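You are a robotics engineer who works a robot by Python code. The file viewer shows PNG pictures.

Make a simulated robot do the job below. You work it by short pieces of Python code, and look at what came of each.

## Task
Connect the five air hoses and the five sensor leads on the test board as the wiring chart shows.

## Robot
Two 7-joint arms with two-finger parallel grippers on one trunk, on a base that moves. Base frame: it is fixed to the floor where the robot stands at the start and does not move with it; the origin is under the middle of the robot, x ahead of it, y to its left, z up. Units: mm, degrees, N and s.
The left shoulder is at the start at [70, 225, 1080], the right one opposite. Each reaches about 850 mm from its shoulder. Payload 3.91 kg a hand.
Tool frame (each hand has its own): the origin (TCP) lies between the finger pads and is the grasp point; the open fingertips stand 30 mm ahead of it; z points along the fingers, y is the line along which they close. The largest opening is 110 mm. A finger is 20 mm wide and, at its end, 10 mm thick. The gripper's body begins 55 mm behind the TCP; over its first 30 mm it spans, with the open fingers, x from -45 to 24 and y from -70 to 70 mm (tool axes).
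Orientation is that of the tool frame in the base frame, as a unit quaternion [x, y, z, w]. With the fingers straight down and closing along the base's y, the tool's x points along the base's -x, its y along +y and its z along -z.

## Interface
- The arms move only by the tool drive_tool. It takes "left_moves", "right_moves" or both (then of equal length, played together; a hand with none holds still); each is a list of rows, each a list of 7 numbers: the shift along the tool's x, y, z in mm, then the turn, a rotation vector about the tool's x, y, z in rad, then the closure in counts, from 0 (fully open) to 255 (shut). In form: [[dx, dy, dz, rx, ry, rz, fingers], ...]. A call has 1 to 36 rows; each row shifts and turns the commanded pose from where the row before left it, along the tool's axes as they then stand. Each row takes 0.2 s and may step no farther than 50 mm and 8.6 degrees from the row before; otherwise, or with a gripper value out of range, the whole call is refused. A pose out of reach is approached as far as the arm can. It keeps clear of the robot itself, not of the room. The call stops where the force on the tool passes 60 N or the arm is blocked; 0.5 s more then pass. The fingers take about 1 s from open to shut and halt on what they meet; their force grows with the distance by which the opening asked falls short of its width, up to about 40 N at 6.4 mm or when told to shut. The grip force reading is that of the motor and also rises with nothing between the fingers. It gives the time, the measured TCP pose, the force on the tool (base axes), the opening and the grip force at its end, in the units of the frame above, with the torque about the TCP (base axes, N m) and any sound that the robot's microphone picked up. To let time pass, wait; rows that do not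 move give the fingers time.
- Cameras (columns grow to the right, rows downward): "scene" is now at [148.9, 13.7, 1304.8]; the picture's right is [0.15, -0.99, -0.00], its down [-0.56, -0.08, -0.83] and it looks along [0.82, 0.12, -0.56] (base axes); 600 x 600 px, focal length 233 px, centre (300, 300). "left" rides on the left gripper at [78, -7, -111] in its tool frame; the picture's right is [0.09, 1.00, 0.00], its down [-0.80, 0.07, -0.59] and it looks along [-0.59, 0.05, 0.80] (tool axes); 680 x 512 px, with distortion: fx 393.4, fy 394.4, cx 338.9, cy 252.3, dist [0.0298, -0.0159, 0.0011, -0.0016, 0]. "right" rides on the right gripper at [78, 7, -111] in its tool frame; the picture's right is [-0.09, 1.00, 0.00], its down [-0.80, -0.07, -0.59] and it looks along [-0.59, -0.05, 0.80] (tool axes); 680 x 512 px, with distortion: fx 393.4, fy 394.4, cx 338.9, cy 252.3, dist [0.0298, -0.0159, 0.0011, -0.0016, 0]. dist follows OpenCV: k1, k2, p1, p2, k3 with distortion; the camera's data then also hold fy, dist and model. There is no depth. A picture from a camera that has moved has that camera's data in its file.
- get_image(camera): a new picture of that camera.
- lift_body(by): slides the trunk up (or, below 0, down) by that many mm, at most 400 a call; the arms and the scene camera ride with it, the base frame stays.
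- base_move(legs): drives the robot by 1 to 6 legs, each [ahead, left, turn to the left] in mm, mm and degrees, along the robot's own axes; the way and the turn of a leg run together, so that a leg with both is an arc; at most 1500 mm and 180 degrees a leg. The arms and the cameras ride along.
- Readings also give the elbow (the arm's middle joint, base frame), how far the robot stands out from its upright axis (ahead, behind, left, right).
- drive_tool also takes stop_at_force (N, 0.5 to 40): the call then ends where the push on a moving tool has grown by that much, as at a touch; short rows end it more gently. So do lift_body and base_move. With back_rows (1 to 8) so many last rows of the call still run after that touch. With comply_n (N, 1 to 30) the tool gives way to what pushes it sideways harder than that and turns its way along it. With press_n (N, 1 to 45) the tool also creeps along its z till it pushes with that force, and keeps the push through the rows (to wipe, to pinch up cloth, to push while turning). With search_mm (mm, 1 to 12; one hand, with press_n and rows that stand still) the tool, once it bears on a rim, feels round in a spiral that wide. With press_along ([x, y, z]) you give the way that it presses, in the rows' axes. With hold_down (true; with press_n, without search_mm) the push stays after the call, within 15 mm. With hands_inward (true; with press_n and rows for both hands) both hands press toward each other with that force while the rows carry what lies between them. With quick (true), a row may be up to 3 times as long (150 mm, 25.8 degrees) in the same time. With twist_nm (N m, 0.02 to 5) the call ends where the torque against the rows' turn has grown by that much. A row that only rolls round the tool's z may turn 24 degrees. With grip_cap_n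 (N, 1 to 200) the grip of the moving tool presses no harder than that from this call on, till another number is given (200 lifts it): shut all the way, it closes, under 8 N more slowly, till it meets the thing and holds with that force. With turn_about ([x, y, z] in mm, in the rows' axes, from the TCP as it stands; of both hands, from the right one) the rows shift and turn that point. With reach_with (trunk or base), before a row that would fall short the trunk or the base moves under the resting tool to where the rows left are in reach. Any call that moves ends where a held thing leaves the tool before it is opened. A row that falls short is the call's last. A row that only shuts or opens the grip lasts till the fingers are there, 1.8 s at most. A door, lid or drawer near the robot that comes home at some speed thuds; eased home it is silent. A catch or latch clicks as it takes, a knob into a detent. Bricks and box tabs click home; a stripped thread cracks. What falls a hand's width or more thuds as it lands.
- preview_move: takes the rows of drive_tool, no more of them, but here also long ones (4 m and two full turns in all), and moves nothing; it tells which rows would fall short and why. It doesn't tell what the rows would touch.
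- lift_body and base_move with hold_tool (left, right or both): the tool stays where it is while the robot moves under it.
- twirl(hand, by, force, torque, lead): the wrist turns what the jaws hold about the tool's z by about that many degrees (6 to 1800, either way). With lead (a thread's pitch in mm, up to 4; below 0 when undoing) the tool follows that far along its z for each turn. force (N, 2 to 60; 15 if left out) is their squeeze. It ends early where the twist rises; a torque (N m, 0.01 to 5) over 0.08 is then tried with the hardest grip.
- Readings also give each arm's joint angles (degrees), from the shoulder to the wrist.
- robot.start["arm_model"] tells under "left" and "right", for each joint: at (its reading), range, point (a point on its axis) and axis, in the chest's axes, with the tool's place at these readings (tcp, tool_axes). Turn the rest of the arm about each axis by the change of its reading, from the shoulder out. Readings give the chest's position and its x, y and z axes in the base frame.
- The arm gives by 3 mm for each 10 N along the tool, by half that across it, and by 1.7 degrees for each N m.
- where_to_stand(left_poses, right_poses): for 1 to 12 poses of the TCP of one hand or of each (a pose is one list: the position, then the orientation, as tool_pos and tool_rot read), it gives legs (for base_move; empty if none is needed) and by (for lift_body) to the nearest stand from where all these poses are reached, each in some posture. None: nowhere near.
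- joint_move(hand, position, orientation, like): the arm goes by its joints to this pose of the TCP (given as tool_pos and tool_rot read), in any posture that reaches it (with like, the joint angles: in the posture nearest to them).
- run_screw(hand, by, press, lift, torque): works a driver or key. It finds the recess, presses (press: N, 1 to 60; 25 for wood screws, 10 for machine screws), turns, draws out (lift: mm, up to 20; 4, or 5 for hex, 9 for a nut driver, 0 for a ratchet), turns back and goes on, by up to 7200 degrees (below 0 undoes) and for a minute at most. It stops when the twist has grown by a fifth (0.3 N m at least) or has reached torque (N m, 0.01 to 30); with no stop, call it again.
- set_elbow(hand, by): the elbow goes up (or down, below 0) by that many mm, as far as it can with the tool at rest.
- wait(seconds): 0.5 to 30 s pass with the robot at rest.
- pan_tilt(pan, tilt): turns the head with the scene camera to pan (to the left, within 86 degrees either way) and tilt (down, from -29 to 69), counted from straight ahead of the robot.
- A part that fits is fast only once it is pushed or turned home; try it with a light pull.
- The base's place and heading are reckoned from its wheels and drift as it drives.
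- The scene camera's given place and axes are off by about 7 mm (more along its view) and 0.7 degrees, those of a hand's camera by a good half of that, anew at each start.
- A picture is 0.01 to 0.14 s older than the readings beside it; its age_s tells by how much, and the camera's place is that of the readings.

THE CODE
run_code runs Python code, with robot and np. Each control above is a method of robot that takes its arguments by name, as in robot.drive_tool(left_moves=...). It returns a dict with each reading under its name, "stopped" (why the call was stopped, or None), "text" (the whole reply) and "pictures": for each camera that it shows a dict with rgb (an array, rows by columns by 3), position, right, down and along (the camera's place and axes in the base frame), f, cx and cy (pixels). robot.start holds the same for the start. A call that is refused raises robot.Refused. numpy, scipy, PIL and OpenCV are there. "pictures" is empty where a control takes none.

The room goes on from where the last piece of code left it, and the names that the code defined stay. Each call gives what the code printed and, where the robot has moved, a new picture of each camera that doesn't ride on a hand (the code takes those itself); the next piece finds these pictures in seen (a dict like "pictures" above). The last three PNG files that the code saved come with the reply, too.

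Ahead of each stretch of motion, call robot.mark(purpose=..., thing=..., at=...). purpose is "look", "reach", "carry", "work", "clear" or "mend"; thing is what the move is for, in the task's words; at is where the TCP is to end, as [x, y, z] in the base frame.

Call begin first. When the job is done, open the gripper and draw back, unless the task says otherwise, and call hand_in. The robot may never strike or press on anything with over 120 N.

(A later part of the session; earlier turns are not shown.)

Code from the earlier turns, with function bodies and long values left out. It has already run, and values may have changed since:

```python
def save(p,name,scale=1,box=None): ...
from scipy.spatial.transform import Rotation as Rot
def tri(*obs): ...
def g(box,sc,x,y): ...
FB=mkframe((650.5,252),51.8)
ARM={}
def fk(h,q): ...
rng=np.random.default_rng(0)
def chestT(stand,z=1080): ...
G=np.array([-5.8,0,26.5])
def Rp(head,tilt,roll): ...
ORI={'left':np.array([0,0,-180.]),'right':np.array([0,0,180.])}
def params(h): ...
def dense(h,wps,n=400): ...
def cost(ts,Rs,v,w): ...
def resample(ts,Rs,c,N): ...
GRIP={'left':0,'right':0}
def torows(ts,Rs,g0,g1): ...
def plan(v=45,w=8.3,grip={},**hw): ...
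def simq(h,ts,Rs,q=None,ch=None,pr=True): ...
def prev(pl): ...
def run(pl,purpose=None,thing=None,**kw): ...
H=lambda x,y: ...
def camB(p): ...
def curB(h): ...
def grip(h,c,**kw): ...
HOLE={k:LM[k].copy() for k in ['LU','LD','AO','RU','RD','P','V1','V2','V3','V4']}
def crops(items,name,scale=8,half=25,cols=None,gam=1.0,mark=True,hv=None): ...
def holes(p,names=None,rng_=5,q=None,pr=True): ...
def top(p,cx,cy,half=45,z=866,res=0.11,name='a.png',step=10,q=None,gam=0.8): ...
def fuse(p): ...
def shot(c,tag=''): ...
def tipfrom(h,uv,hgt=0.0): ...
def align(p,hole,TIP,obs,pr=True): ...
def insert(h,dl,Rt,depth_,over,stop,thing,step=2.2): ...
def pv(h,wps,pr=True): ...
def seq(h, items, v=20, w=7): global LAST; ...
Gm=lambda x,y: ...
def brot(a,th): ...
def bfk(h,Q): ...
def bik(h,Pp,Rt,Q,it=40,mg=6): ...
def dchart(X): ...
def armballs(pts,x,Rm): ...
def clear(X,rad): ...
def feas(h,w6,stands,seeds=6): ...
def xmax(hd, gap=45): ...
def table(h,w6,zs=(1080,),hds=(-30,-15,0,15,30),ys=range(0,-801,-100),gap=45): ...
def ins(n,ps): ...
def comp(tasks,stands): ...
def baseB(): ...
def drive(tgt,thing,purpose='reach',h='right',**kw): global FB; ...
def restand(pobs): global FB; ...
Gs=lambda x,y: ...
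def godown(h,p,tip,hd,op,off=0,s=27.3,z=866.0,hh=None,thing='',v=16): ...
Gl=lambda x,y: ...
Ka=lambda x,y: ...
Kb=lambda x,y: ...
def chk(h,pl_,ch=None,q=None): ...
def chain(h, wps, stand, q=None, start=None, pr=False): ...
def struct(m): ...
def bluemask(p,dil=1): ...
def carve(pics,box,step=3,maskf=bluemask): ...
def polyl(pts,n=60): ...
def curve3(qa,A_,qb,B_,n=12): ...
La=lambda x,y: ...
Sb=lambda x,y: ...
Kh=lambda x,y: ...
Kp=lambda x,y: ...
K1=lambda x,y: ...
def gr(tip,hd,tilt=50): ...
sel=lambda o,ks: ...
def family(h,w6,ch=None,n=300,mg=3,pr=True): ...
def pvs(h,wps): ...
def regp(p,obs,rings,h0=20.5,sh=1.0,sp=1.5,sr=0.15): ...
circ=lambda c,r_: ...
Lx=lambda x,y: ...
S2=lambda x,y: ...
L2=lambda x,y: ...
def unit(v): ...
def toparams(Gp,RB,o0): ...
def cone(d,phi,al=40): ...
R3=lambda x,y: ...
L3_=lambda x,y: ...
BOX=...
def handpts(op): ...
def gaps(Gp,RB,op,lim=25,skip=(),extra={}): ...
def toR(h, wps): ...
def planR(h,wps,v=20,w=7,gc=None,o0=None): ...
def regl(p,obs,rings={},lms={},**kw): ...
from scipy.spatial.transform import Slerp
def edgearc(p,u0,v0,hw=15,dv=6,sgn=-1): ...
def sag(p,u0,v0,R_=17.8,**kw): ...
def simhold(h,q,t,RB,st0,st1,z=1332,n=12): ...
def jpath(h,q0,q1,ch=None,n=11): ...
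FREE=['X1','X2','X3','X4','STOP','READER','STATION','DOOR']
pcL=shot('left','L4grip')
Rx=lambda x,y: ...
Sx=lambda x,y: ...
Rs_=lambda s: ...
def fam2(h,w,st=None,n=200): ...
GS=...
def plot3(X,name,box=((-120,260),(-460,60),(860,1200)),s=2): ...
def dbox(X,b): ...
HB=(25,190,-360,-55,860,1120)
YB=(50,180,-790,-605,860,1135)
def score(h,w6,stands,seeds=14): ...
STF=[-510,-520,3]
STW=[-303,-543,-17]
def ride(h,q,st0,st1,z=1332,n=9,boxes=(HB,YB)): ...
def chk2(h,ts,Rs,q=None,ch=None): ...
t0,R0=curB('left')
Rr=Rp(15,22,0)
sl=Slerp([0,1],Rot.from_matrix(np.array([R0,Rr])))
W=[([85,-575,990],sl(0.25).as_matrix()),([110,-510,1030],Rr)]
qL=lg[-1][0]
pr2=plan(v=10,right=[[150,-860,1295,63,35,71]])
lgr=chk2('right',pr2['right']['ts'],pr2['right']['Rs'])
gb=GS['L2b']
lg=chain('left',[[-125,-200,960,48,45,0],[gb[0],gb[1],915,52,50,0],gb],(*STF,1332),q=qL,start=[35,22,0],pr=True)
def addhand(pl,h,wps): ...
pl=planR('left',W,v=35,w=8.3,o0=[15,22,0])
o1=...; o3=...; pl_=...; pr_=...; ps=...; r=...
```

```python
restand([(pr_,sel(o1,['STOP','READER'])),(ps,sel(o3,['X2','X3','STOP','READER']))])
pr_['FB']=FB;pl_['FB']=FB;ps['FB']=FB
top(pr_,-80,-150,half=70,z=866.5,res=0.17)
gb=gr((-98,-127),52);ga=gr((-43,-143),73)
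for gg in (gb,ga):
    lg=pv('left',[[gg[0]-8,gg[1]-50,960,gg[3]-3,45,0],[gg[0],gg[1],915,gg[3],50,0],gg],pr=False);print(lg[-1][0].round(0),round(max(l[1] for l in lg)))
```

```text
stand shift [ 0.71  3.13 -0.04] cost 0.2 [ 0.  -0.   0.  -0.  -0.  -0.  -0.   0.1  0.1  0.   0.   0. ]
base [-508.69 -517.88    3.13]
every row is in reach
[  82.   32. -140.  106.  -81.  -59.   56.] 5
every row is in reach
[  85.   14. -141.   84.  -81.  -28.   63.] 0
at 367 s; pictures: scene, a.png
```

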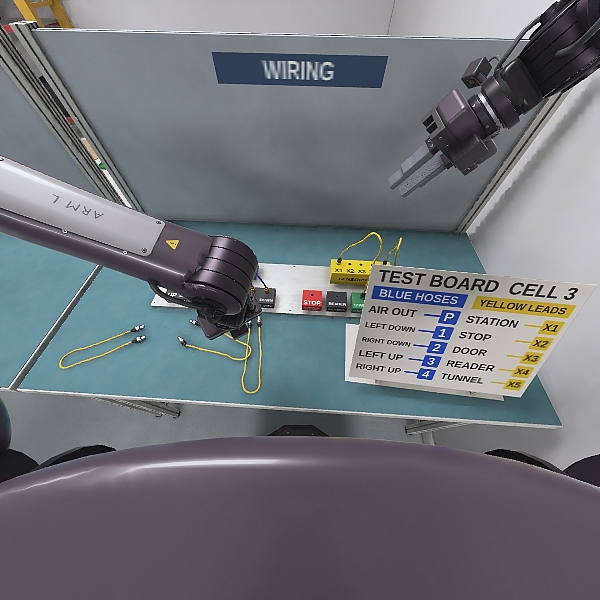

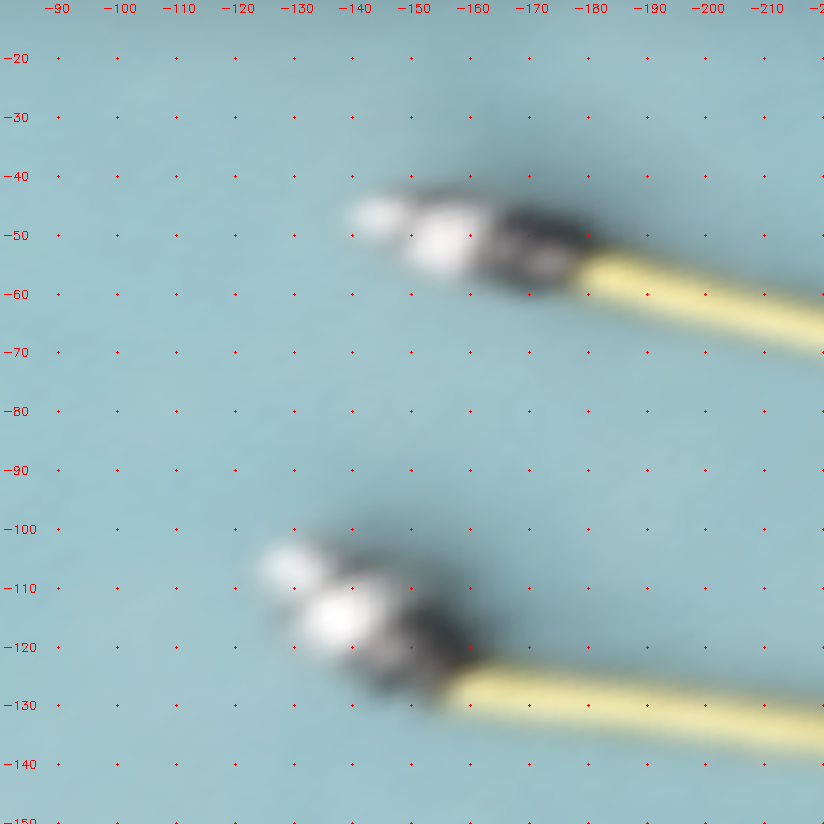

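```python
gb=gr((-102,-126),53)
pl=plan(v=40,left=[[gb[0]-8,gb[1]-50,965,50,44,0],[gb[0],gb[1],915,53,50,0]]);prev(pl)
r=run(pl,'reach','sensor lead READER to X4')
pa=shot('left','L2pre');save(pa,'b.png',1.5);top(pa,-112,-140,half=45,z=866.5)
```

```text
7 rows; every row is in reach
t 369.1 stopped None left joints allow a turn about the tool's z of: [230.0, -100.0]
  left G [-116.7 -149.4  913.8   53.1   49.8    0.1] F [-0.2 -0.3  0.1] w 24.5 gf 0.0 q [  95   27 -147  117  -85  -50   67] elb [-184. -149. 1329.]
at 369 s; pictures: scene, b.png, a.png
```

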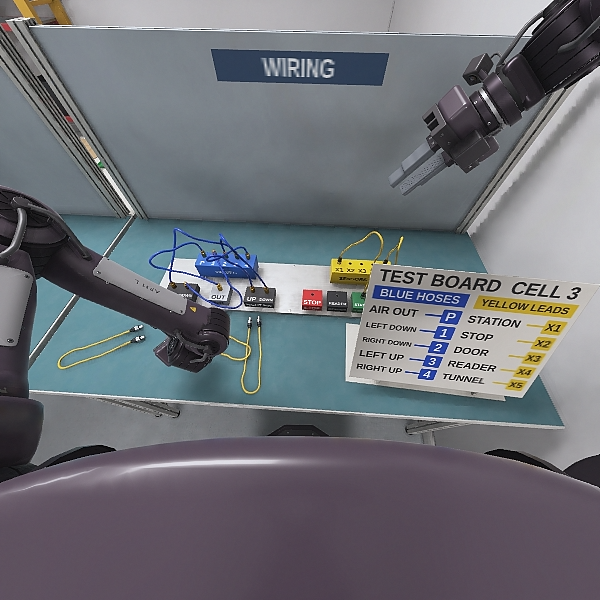

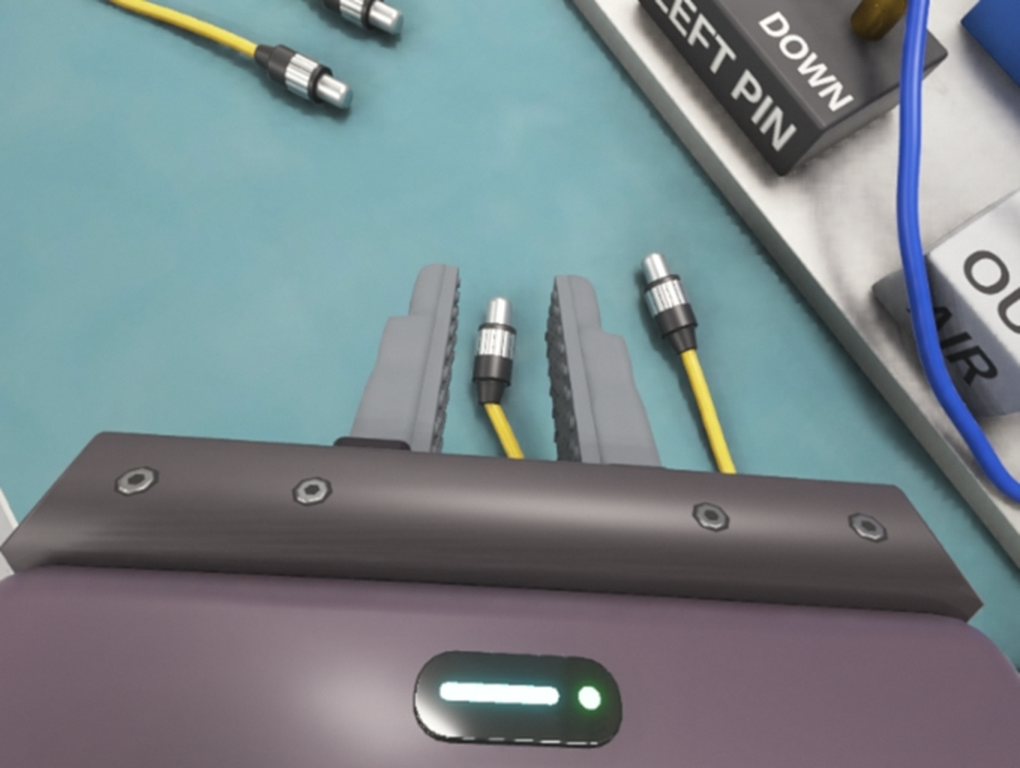

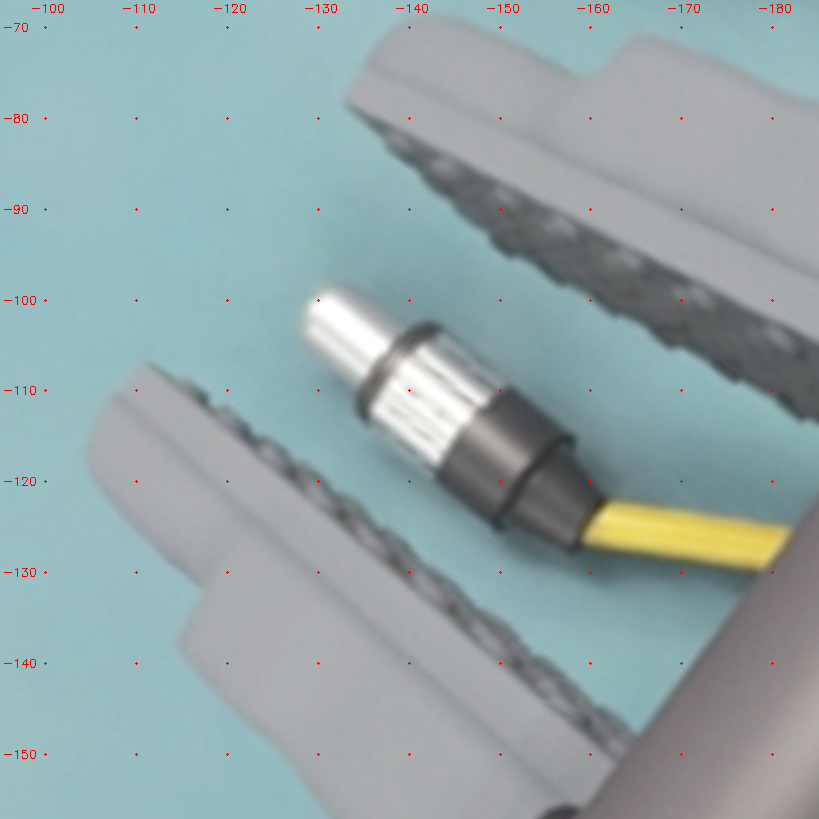

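```python
pb=godown('left',pa,(-100.3,-129.3),52,24,z=866,thing='sensor lead READER to X4')
crops([(pb,(340,205)),(pcL,(340,205))],'a.png',4,50,gam=0.8,mark=False,hv=75)
```

```text
t 370.4 stopped None left joints allow a turn about the tool's z of: [230.0, -120.0]
  left G [-118.5 -150.3  866.2   52.1   50.2   -0.1] F [ 0.8 -0.6  0.2] w 24.5 gf 0.0 q [  84   26 -146  107  -79  -56   63] elb [-185. -156. 1293.]
at 370 s; pictures: scene, a.png
```

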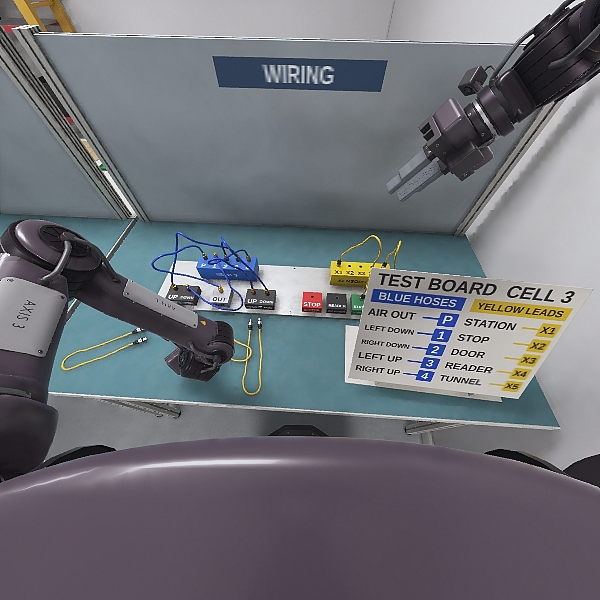

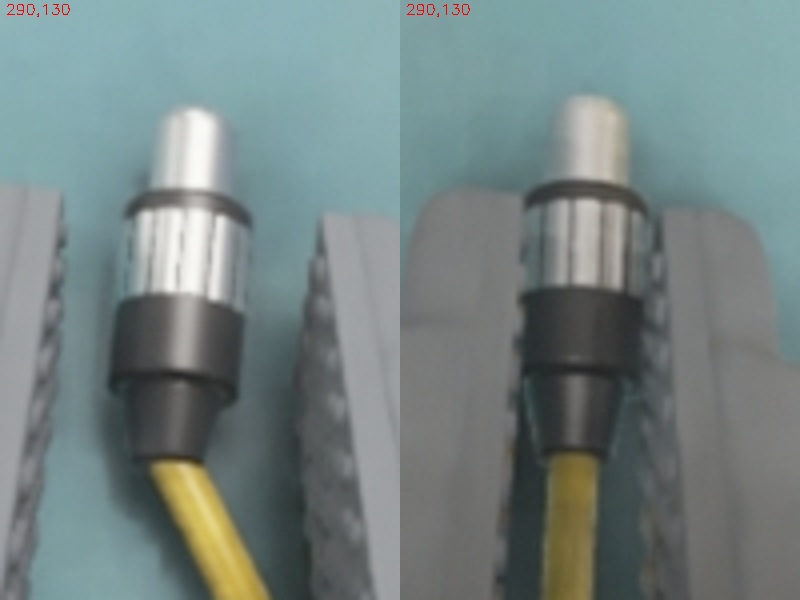

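```python
r=grip('left',255);zg=params('left')[2];pg=shot('left','L2grip');crops([(pg,(340,205)),(pcL,(340,205))],'c.png',6,35,gam=0.7,mark=False,hv=62)
t0,R0=curB('left');Rf=Rp(-62,40,-180);sl=Slerp([0,1],Rot.from_matrix(np.array([R0,Rf])));Rs_=lambda s:sl(s).as_matrix()
W=[([-118,-160,915],Rs_(0.1)),([-120,-240,1050],Rs_(0.6)),([-115,-365,1150],Rf)]
pl=planR('left',W,v=35,w=8,o0=[-62,40,-180]);prev(pl);lg=chk2('left',pl['left']['ts'],pl['left']['Rs']);qL=lg[-1][0]
ride('left',qL,baseB(),STW)
lg=chain('left',[[90,-540,1020,-82,40,-180],[*(HOLE['READER']+[0,0,37]),-82,40,-180],[*(HOLE['READER']+[0,0,16]),-82,40,-180]],(*STW,1332),q=qL,start=[-82,40,-180],pr=True)
```

```text
t 371.2 stopped None left joints allow a turn about the tool's z of: [230.0, -120.0]
  left G [-118.6 -150.5  866.8   52.    50.1   -0.1] F [ 0.1 -0.6 -0.6] w 12.2 gf 40.3 q [  84   26 -146  106  -79  -56   62] elb [-185. -156. 1293.]
15 rows; every row is in reach
left chart 256 hoses 94 err 0 qmin [  84.   28. -145.  106.  -79.  -57.   46.] qmax [ 111.   83. -100.  138.  -53.   12.   86.] end [ 108.   83. -100.  138.  -53.   12.   86.]
left ride [-120, -362, 1149] c260 h137 y293 | [-88, -382, 1149] c236 h106 y258 | [-57, -403, 1149] c213 h80 y225 | [-26, -424, 1149] c192 h64 y193 | [4, -445, 1149] c174 h64 y163 | [33, -466, 1149] c161 h64 y137 | [61, -487, 1149] c154 h57 y114 | [89, -509, 1149] c154 h57 y93 | [115, -530, 1149] c151 h58 y73
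  left 0 [107.  83. -99. 138. -53.  12.  86.] e0 elb [ -36.  -80. 1346.] wr [  95. -388. 1310.]
  left 5 [  70.   58. -115.  124.  -16.  -20.   65.] e0 elb [  51. -159. 1265.] wr [  37. -465. 1080.]
(-303, -543, -17, 1332) clear 47 err 0 at  qmin [  70.   58. -115.  124.  -53.  -20.   65.] qmax [107.  83. -99. 138. -16.  12.  86.]
at 371 s; pictures: scene, c.png
```

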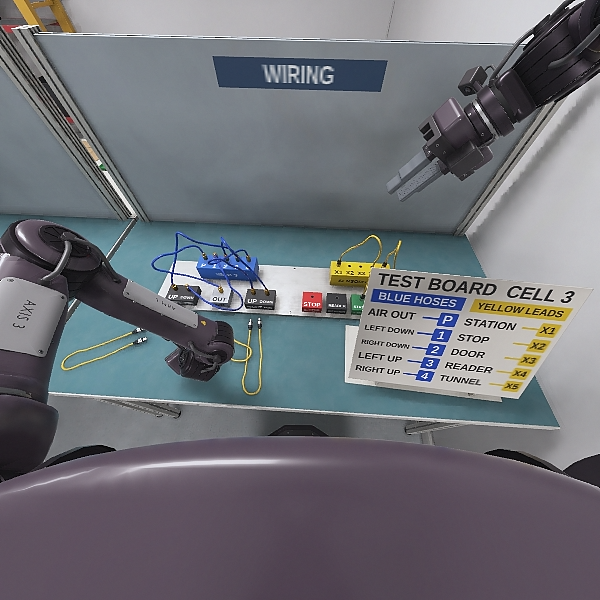

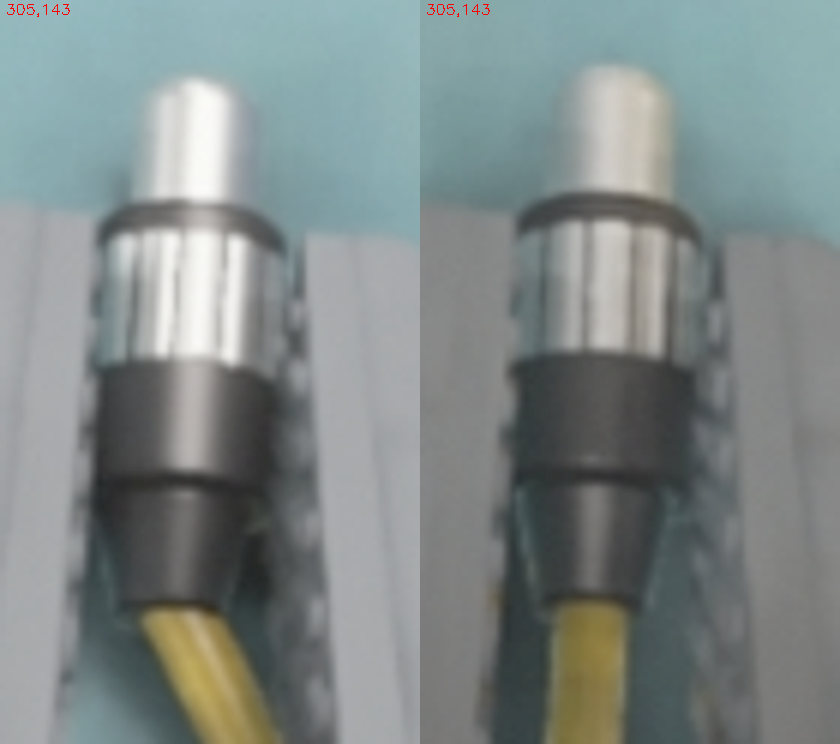

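```python
pl=planR('left',W,v=28,w=8,o0=[-62,40,-180]);r=run(pl,'carry','sensor lead READER to X4')
ps=shot('scene','c');save(ps,'a.png',3,box=(60,200,400,440));pr_=shot('right','c');save(pr_,'b.png',1.5)
```

```text
t 374.9 stopped None left joints allow a turn about the tool's z of: [260.0, -80.0]
  left G [-114.8 -364.2 1149.9  -62.8   40.1 -180.6] F [ 0.2 -0.4 -0.2] w 12.2 gf 39.8 q [ 115   83 -107  138  -52   13   86] elb [-414.    6. 1355.]
at 375 s; pictures: scene, a.png, b.png
```

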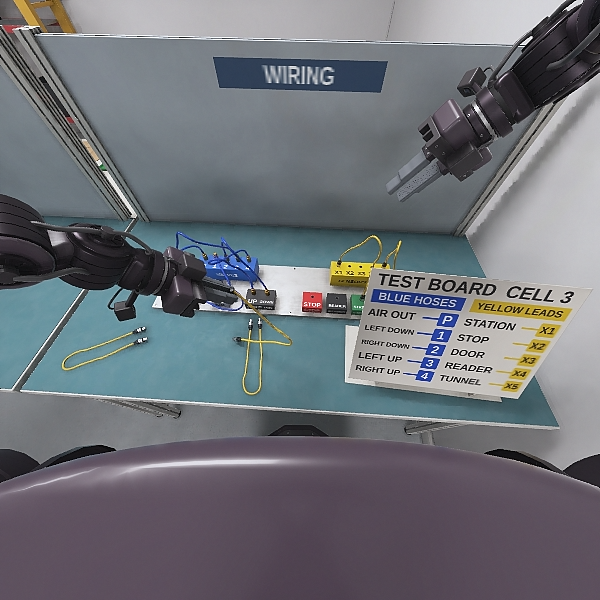

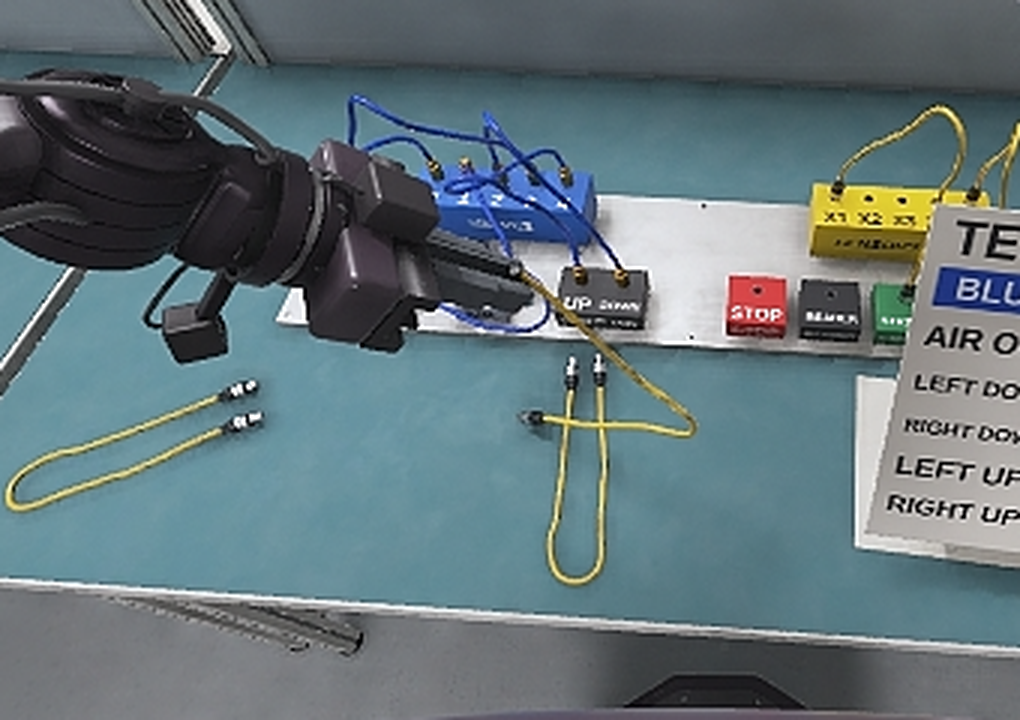

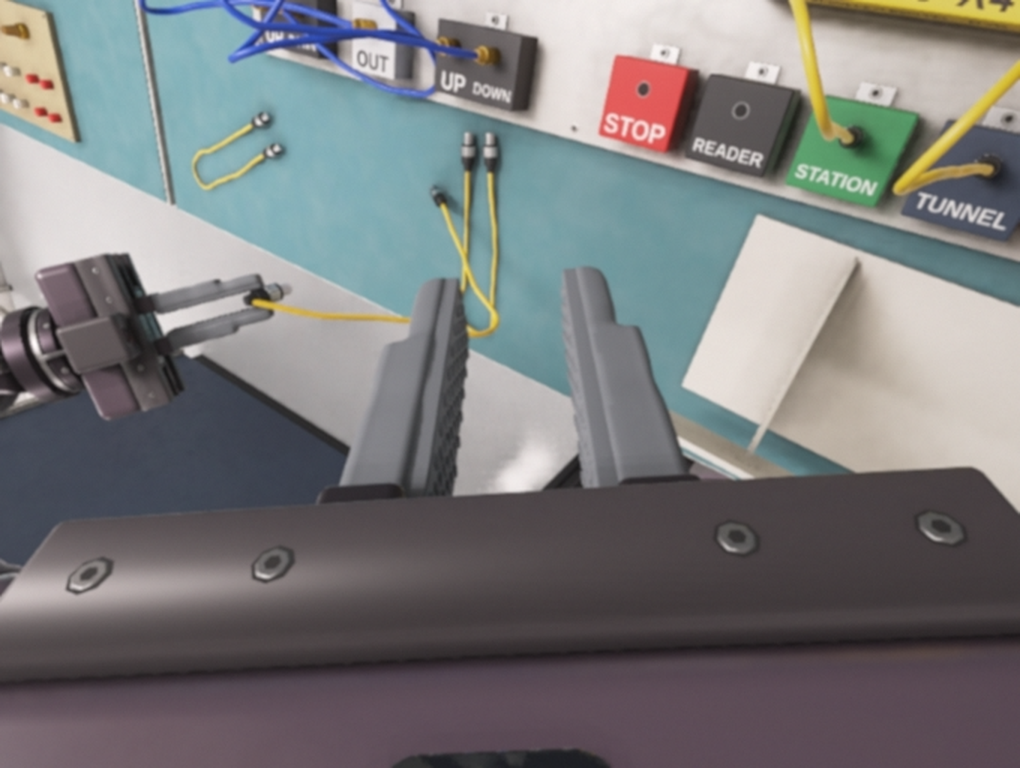

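```python
qs=camB(ps);qr=camB(pr_);Sx=lambda x,y:g((60,200),3,x,y)
print('tip',tri((qs,*Sx(520,417)),(qr,*H(433,187))));print('boot',tri((qs,*Sx(545,418)),(qr,*H(443,206))));print('bend',tri((qs,*Sx(694,428)),(qr,*H(494,326))))
```

```text
tip (array([ -89.28, -290.44,  862.88]), [0.4, 0.4])
boot (array([ -98.2 , -323.01,  884.02]), [0.2, 0.2])
bend (array([-146.16, -478.65,  993.69]), [0.0, 0.0])
at 375 s; pictures: none, as the robot has not moved
```

```python
ORI['left']=params('left')[3:]
pl=plan(v=25,left=[[-100,-365,1245,-62,40,-180]]);prev(pl);lg=chk2('left',pl['left']['ts'],pl['left']['Rs'])
r=run(pl,'carry','sensor lead READER to X4')
ps=shot('scene','c');save(ps,'a.png',3,box=(60,160,400,400));pr_=shot('right','c');save(pr_,'b.png',1.5)
```

```text
5 rows; every row is in reach
left chart 257 hoses 132 err 0 qmin [ 113.   77. -106.  132.  -62.   13.   86.] qmax [120.  83. -93. 137. -52.  25.  95.] end [120.  77. -93. 132. -62.  25.  95.]
t 376.3 stopped None left joints allow a turn about the tool's z of: [270.0, -70.0]
  left G [-101.  -363.8 1245.7  -61.6   40.1 -179.8] F [-0.1  0.  -0.1] w 12.2 gf 40.5 q [ 127   78 -100  134  -60   25   96] elb [-398.    2. 1382.]
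at 377 s; pictures: scene, a.png, b.png
```

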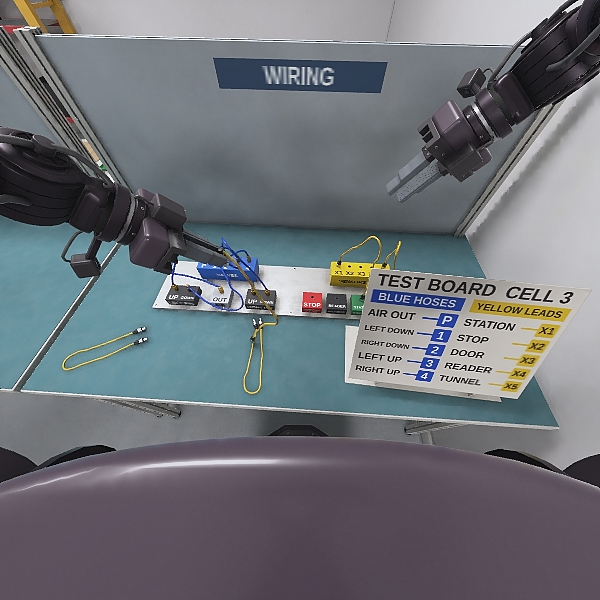

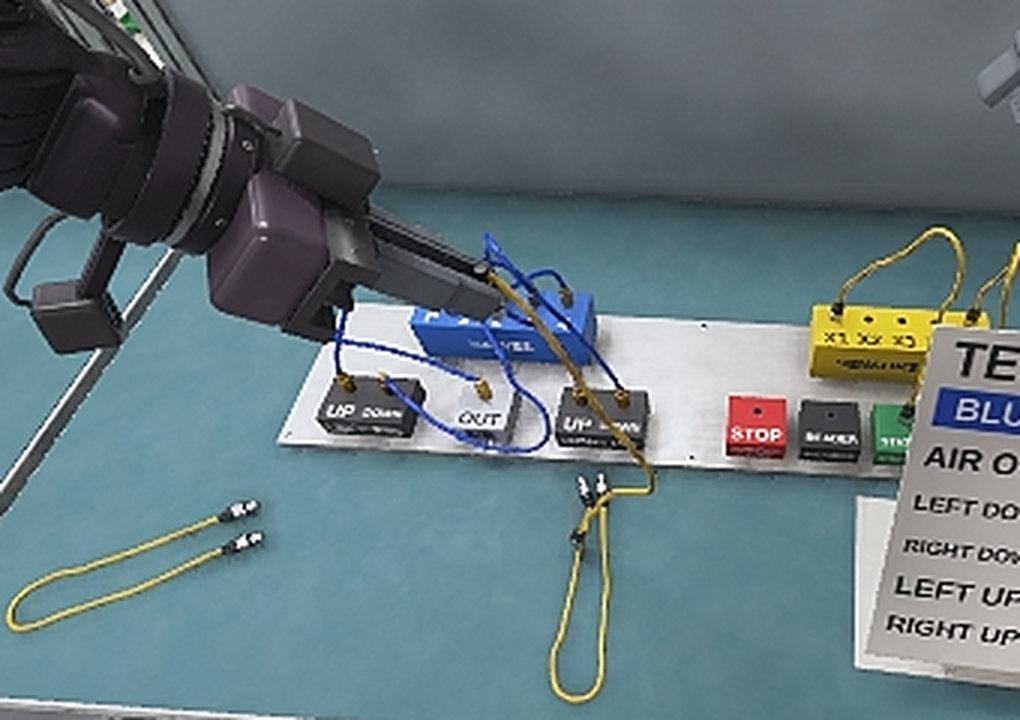

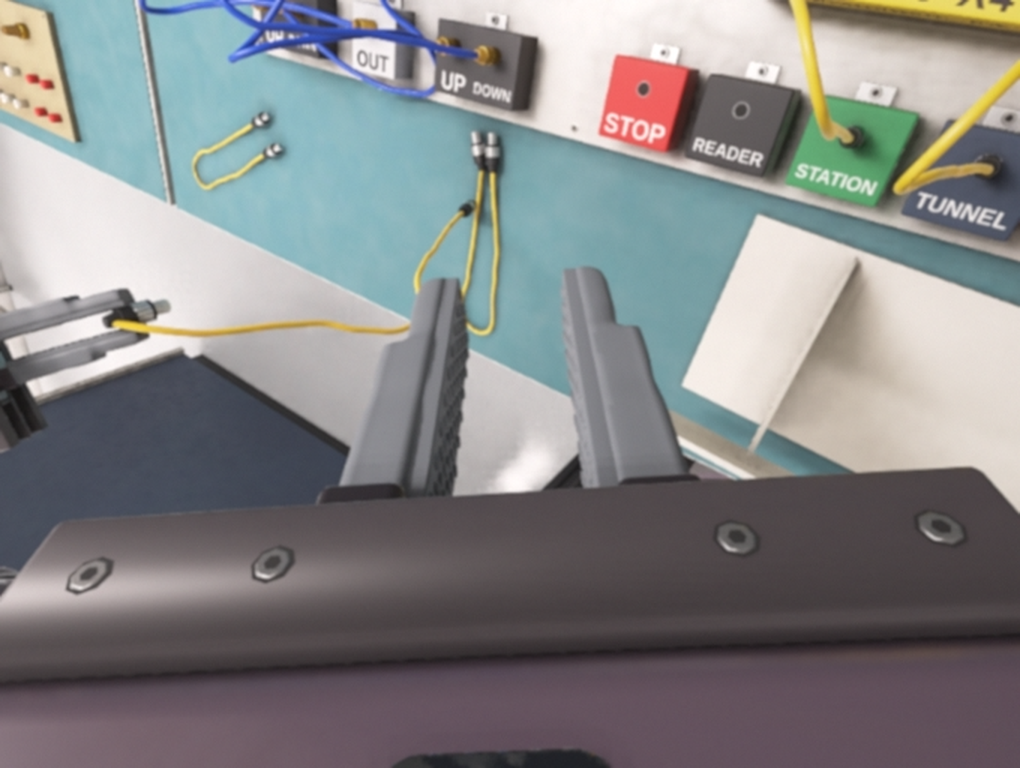

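```python
qs=camB(ps);qr=camB(pr_);Sx=lambda x,y:g((60,160),3,x,y)
print('plug',tri((qs,*Sx(577,538)),(qr,*H(466,208))));print('bend',tri((qs,*Sx(651,487)),(qr,*H(420,315))))
crops([(ps,Sx(577,538)),(pr_,H(466,208))],'a.png',10,22,gam=0.8,mark=False)
pl=plan(v=25,left=[[-85,-360,1310,-62,40,-180]]);prev(pl);lg=chk2('left',pl['left']['ts'],pl['left']['Rs']);ride('left',lg[-1][0],baseB(),STW)
```

```text
plug (array([ -93.24, -352.54,  879.89]), [0.9, 0.9])
bend (array([-126.55, -446.08, 1059.72]), [0.2, 0.2])
4 rows; every row is in reach
left chart 268 hoses 169 err 0 qmin [ 126.   71. -100.  124.  -67.   25.   95.] qmax [129.  77. -93. 133. -60.  33.  96.] end [129.  71. -93. 124. -67.  33.  96.]
left ride [-89, -358, 1306] c292 h209 y328 | [-57, -380, 1306] c269 h194 y299 | [-25, -402, 1306] c249 h184 y273 | [6, -424, 1306] c232 h182 y250 | [35, -446, 1306] c220 h187 y230 | [64, -469, 1306] c213 h196 y214 | [92, -492, 1306] c212 h207 y200 | [120, -514, 1306] c215 h214 y188 | [146, -537, 1306] c223 h215 y178
at 377 s; pictures: scene, a.png
```

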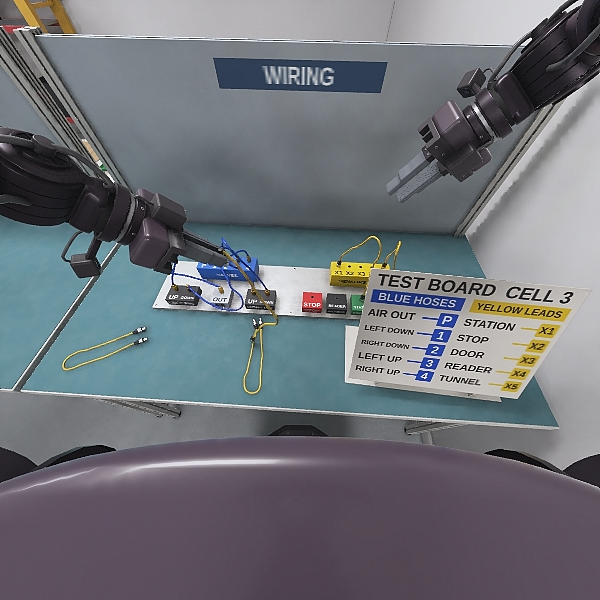

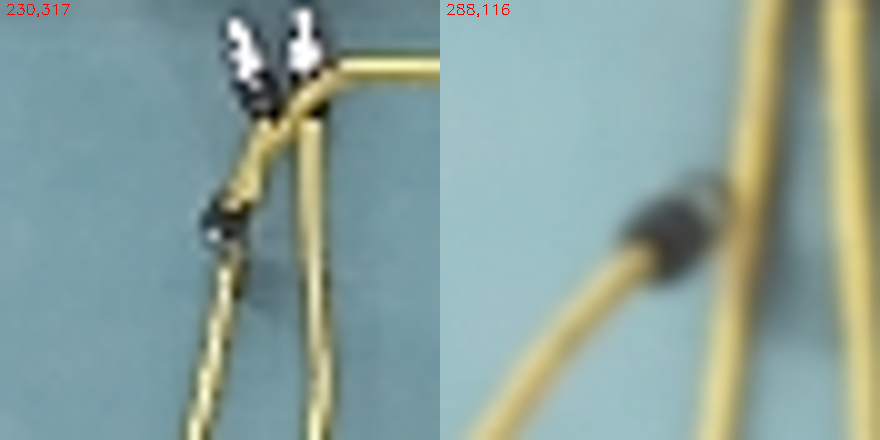

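```python
def score2(h,ws,st,seeds=14):
    out=[]
    Rc,tc=chestT(st,st[3])
    for w6 in ws:
        Rt=Rp(*w6[3:]);p=np.array(w6[:3])-Rt@G
        Q0=np.array([80,35,-110,90,-40,-10,-20.])+rng.uniform(-1,1,(seeds,7))*[35,30,30,25,40,60,110]
        Q,n,pts,x,Rm=bik(h,np.tile(Rc.T@(p-tc),(seeds,1)),np.tile(Rc.T@Rt,(seeds,1,1)),Q0,mg=3)
        X,rad=armballs(pts@Rc.T+tc,x@Rc.T+tc,Rc@Rm)
        c=np.minimum.reduce([clear(X,rad)+10,(dbox(X,HB)-rad).min(1),(dbox(X,YB)-rad).min(1),(dbox(X,BOX['yel'])-rad).min(1)])
        r_=ARM[h]['rng'];m=np.minimum(Q-r_[:,0],r_[:,1]-Q).min(1);s=np.minimum(m,c);s[(n>1.5)|(Q[:,0]<20)|(Q[:,2]>-40)|(Q[:,1]>88)]=-99;out.append(s.max())
    return out
hds=list(range(-100,101,20));print('          ',' '.join('%4d'%h for h in hds))
for xy in [(180,-480),(280,-400),(280,-460),(330,-400),(330,-460),(330,-520)]:
    print(xy,' '.join('%4d'%v if v>-90 else '   .' for v in score2('left',[gr(xy,h) if xy[0]>210 else [*gr(xy,h)[:2],879,h,50,0] for h in hds],(*STW,1332))))
```

```text
-100  -80  -60  -40  -20    0   20   40   60   80  100
(180, -480)  -42  -50  -50  -50  -15    6  -27  -34    .    .    .
(280, -400)   -7  -44  -50  -50  -50  -48    0   -9  -48  -53  -40
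(280, -460)  -14  -44  -50  -50  -48    0    9  -48  -49  -31    5
(330, -400)   -1  -21  -47  -50  -50  -48   12    6   -5  -27    .
(330, -460)    1  -20  -44  -50  -48    1   20  -26   -4   18    .
(330, -520)    1  -17  -44  -48  -29   16  -29  -45  -16    .    .
at 377 s; pictures: none, as the robot has not moved
```

```python
pl=plan(v=25,left=[[-88,-342,1310,-66,40,-180]]);r=run(pl,'carry','sensor lead READER to X4')
pr_=shot('right','c');save(pr_,'c.png',1.0)
r=drive(STW,'sensor lead READER to X4',purpose='carry',h='left');ORI['left']=ORI['left']+[-20,0,0];ORI['right']=ORI['right']+[-20,0,0]
ps=shot('scene','S2b');pr_=shot('right','S2b');save(ps,'a.png',3,box=(60,160,400,450));save(pr_,'b.png',1.5)
o1=holes(pr_,FREE,rng_=10);o3=holes(ps,FREE,rng_=10)
```

```text
t 378.1 stopped None left joints allow a turn about the tool's z of: [260.0, -80.0]
  left G [ -89.1 -344.2 1310.7  -65.7   40.1 -179.7] F [ 0.3 -0.1  0.9] w 12.2 gf 39.6 q [134  74 -98 122 -67  38  89] elb [-391.   -5. 1409.]
from [-508.55 -517.9     3.13] leg [208.1  -0.1 -20.1]
t 381.8 stopped None
  left G [ 150.8 -524.6 1309.6  -86.1   40.2 -180. ] F [-0.7 -0.6 -0.3] w 12.2 gf 40.1 q [134  74 -98 123 -67  38  89] elb [ -20. -102. 1403.]
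  right G [ 149.  -864.6 1285.8   63.3   34.8   71. ] F [ 0.   0.1 -0.3] w 24.4 gf 0.2 q [ 128   52 -108   91  -70   44  -48] elb [ -218. -1042.  1454.]
base [-308.77 -549.15  -17.07]
X2 [-2.  -0.3] 0.40 0.64 | X3 [-2.  -0.5] 0.41 0.65 | X4 [-1.8 -0.7] 0.40 0.66 | STOP [-2.5 -0.6] 0.33 0.61 | READER [-2.4 -0.9] 0.35 0.50 | DOOR [-1.5 -1.8] 0.59 0.68 | 
X2 [ 0.5 -1.3] 1.33 0.63 | X3 [ 0.5 -1.3] 1.34 0.63 | X4 [ 0.5 -1.3] 1.34 0.63 | STOP [7.8 4.7] 0.05 0.22 | READER [ 0.5 -2. ] 0.31 0.58 | DOOR [ 0.3 -1.8] 0.66 0.62 |
at 384 s; pictures: scene, c.png, a.png, b.png
```

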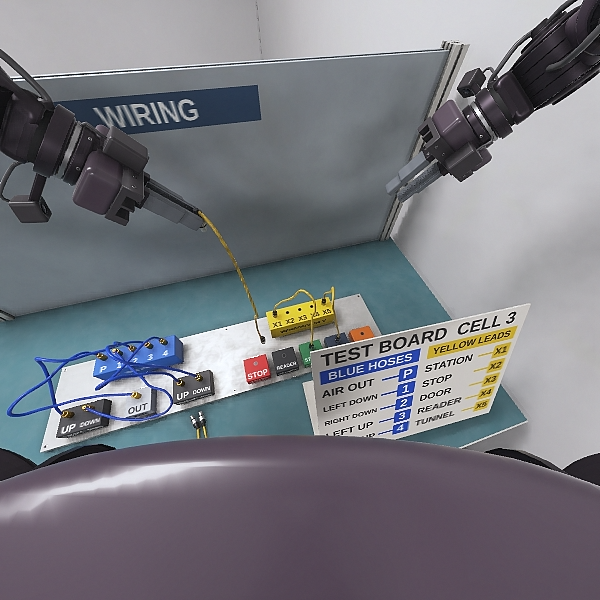

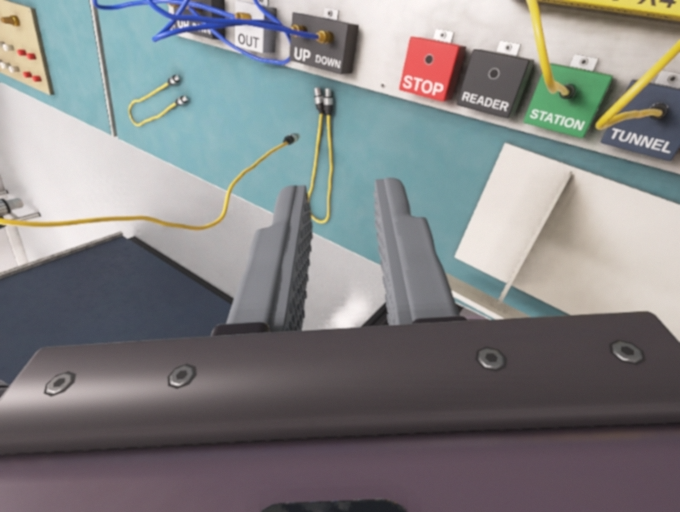

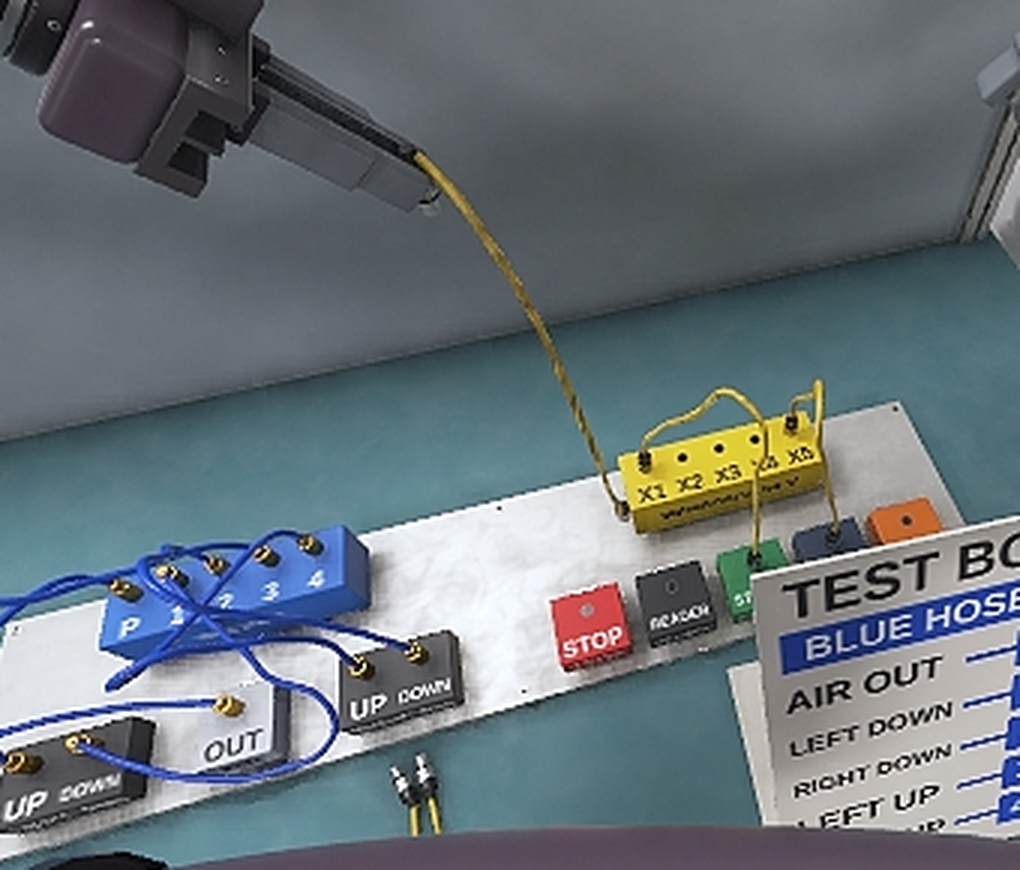

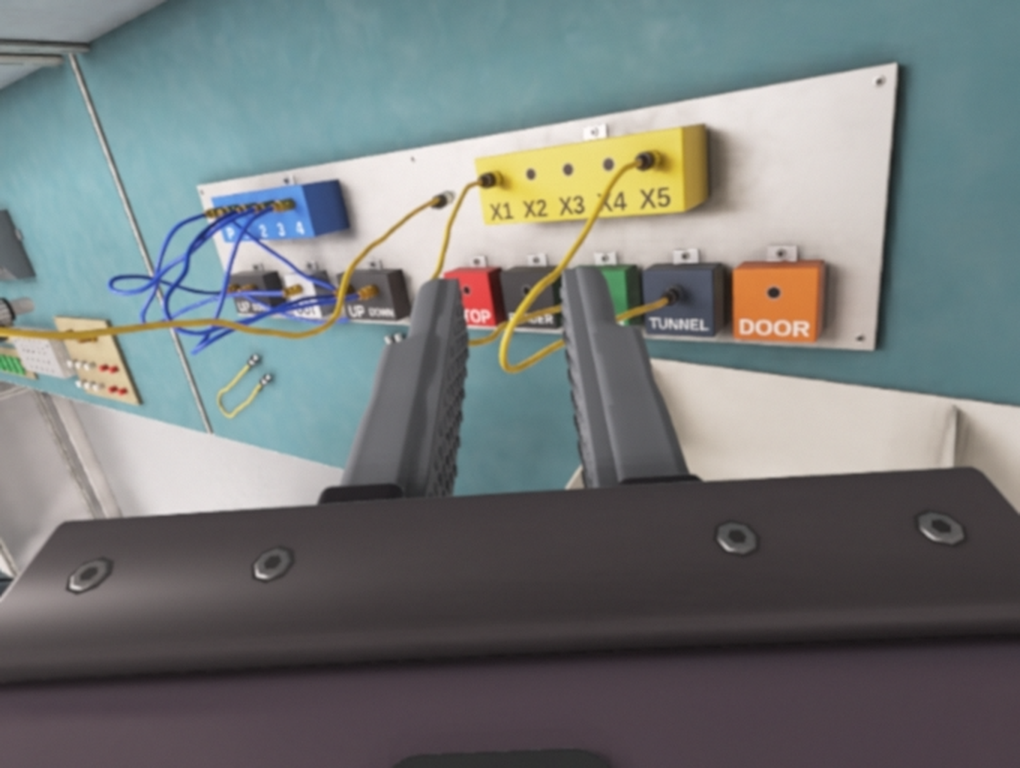

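```python
restand([(pr_,sel(o1,['X2','X3','X4','STOP','DOOR'])),(ps,sel(o3,['X2','X3','X4','READER','DOOR']))]);pr_['FB']=FB;ps['FB']=FB
qs=camB(ps);qr=camB(pr_);Sx=lambda x,y:g((60,160),3,x,y)
print('plug',tri((qs,*Sx(623,508)),(qr,*H(441,200))))
Ac=[Sx(430,168),Sx(480,230),Sx(525,300),Sx(555,365),Sx(585,435),Sx(618,497)];Bc=[H(5,332),H(100,333),H(200,324),H(270,333),H(315,332),H(340,305),H(352,265),H(390,232),H(432,204)]
Bp=polyl(Bc,200)
for a in polyl(Ac,9):
    rs=[tri((qs,*a),(qr,*b)) for b in Bp];i=int(np.argmin([x[1][0] for x in rs]));print(rs[i][0].round(0),rs[i][1][0],end=' ')
print();ORI['left']=params('left')[3:];print(params('left'))
hov=[*(HOLE['READER']+[0,0,37]),-84,40,-180]
wps=[[285,-470,1255,-120,27,-180],[245,-490,1130,-122,30,-180],[135,-545,1010,-100,38,-180],hov]
pl=plan(v=32,left=wps);prev(pl);lg=chk2('left',pl['left']['ts'],pl['left']['Rs']);chk('left',pl['left'])
print([gaps(t+Rm@G,Rm,13,lim=40) for t,Rm in zip(pl['left']['ts'],pl['left']['Rs'].as_matrix())])
```

```text
stand shift [-3.89 -1.94  0.19] cost 1.4 [ 0.3 -0.3  0.3 -0.  -0.  -0.   0.2  0.5 -0.2  0.1 -0.   0. ]
base [-306.72 -546.19  -17.26]
plug (array([ 144.95, -571.45,  950.29]), [19.1, 19.1])
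[ 144. -532. 1308.] 5.6 [ 138. -539. 1295.] 0.1 [ 131. -547. 1274.] 0.1 [ 125. -553. 1249.] 0.2 [ 119. -558. 1218.] 0.1 [ 107. -563. 1190.] 0.2 [  94. -567. 1159.] 0.1 [ 150. -570. 1013.] 0.2 [ 146. -571.  966.] 16.0 
[ 152.95 -523.17 1309.59  -86.31   40.17 -180.05]
20 rows; every row is in reach
left chart 50 hoses -3 err 0 qmin [  70.   36. -135.   71.  -81.  -18.   15.] qmax [137.  73. -98. 126. -20.  63.  88.] end [  70.   61. -111.  126.  -20.  -18.   65.]
left min clear 50 at row 20 of 21 ik err 0 margin 3 end q [  70.   61. -111.  126.  -20.  -18.   65.] elb [  49. -153. 1274.]
['', '', '', '', '', '', '', '', '', '', '', '', '', '', '', '', '', '', 'f+1/yel 39', 'f-1/READER 32 f+1/READER 32', 'f+1/READER 24 f-1/READER 24 body/chart 30']
at 387 s; pictures: scene
```

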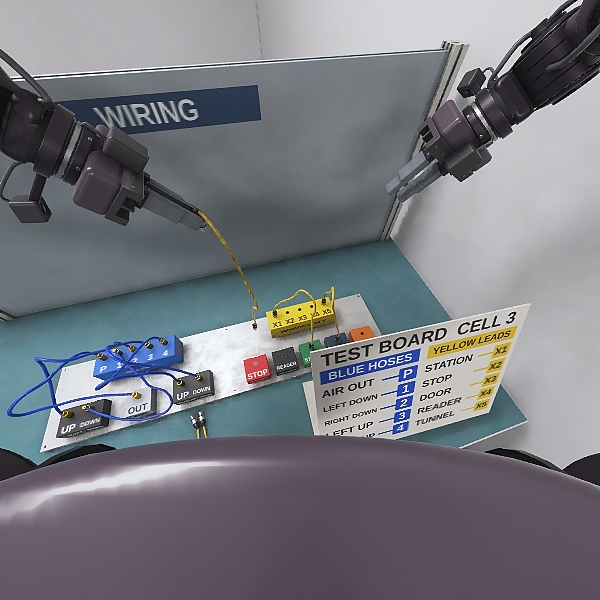

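```python
wps=[[290,-470,1250,-120,27,-180],[255,-488,1130,-122,30,-180],[140,-555,1012,-100,38,-180]]
pl=plan(v=28,left=wps);r=run(pl,'carry','sensor lead READER to X4')
ps=shot('scene','c');save(ps,'a.png',4,box=(130,230,380,420));pr_=shot('right','c');save(pr_,'b.png',2,box=(100,0,600,260))
```

```text
t 391.8 stopped None left joints allow a turn about the tool's z of: [230.0, -110.0]
  left G [ 139.3 -553.2 1013.9 -100.    37.9 -179.7] F [ 0.2 -0.1  0.4] w 12.2 gf 40.0 q [  97   66 -119  118  -37   13   58] elb [  42. -137. 1348.]
at 392 s; pictures: scene, a.png, b.png
```

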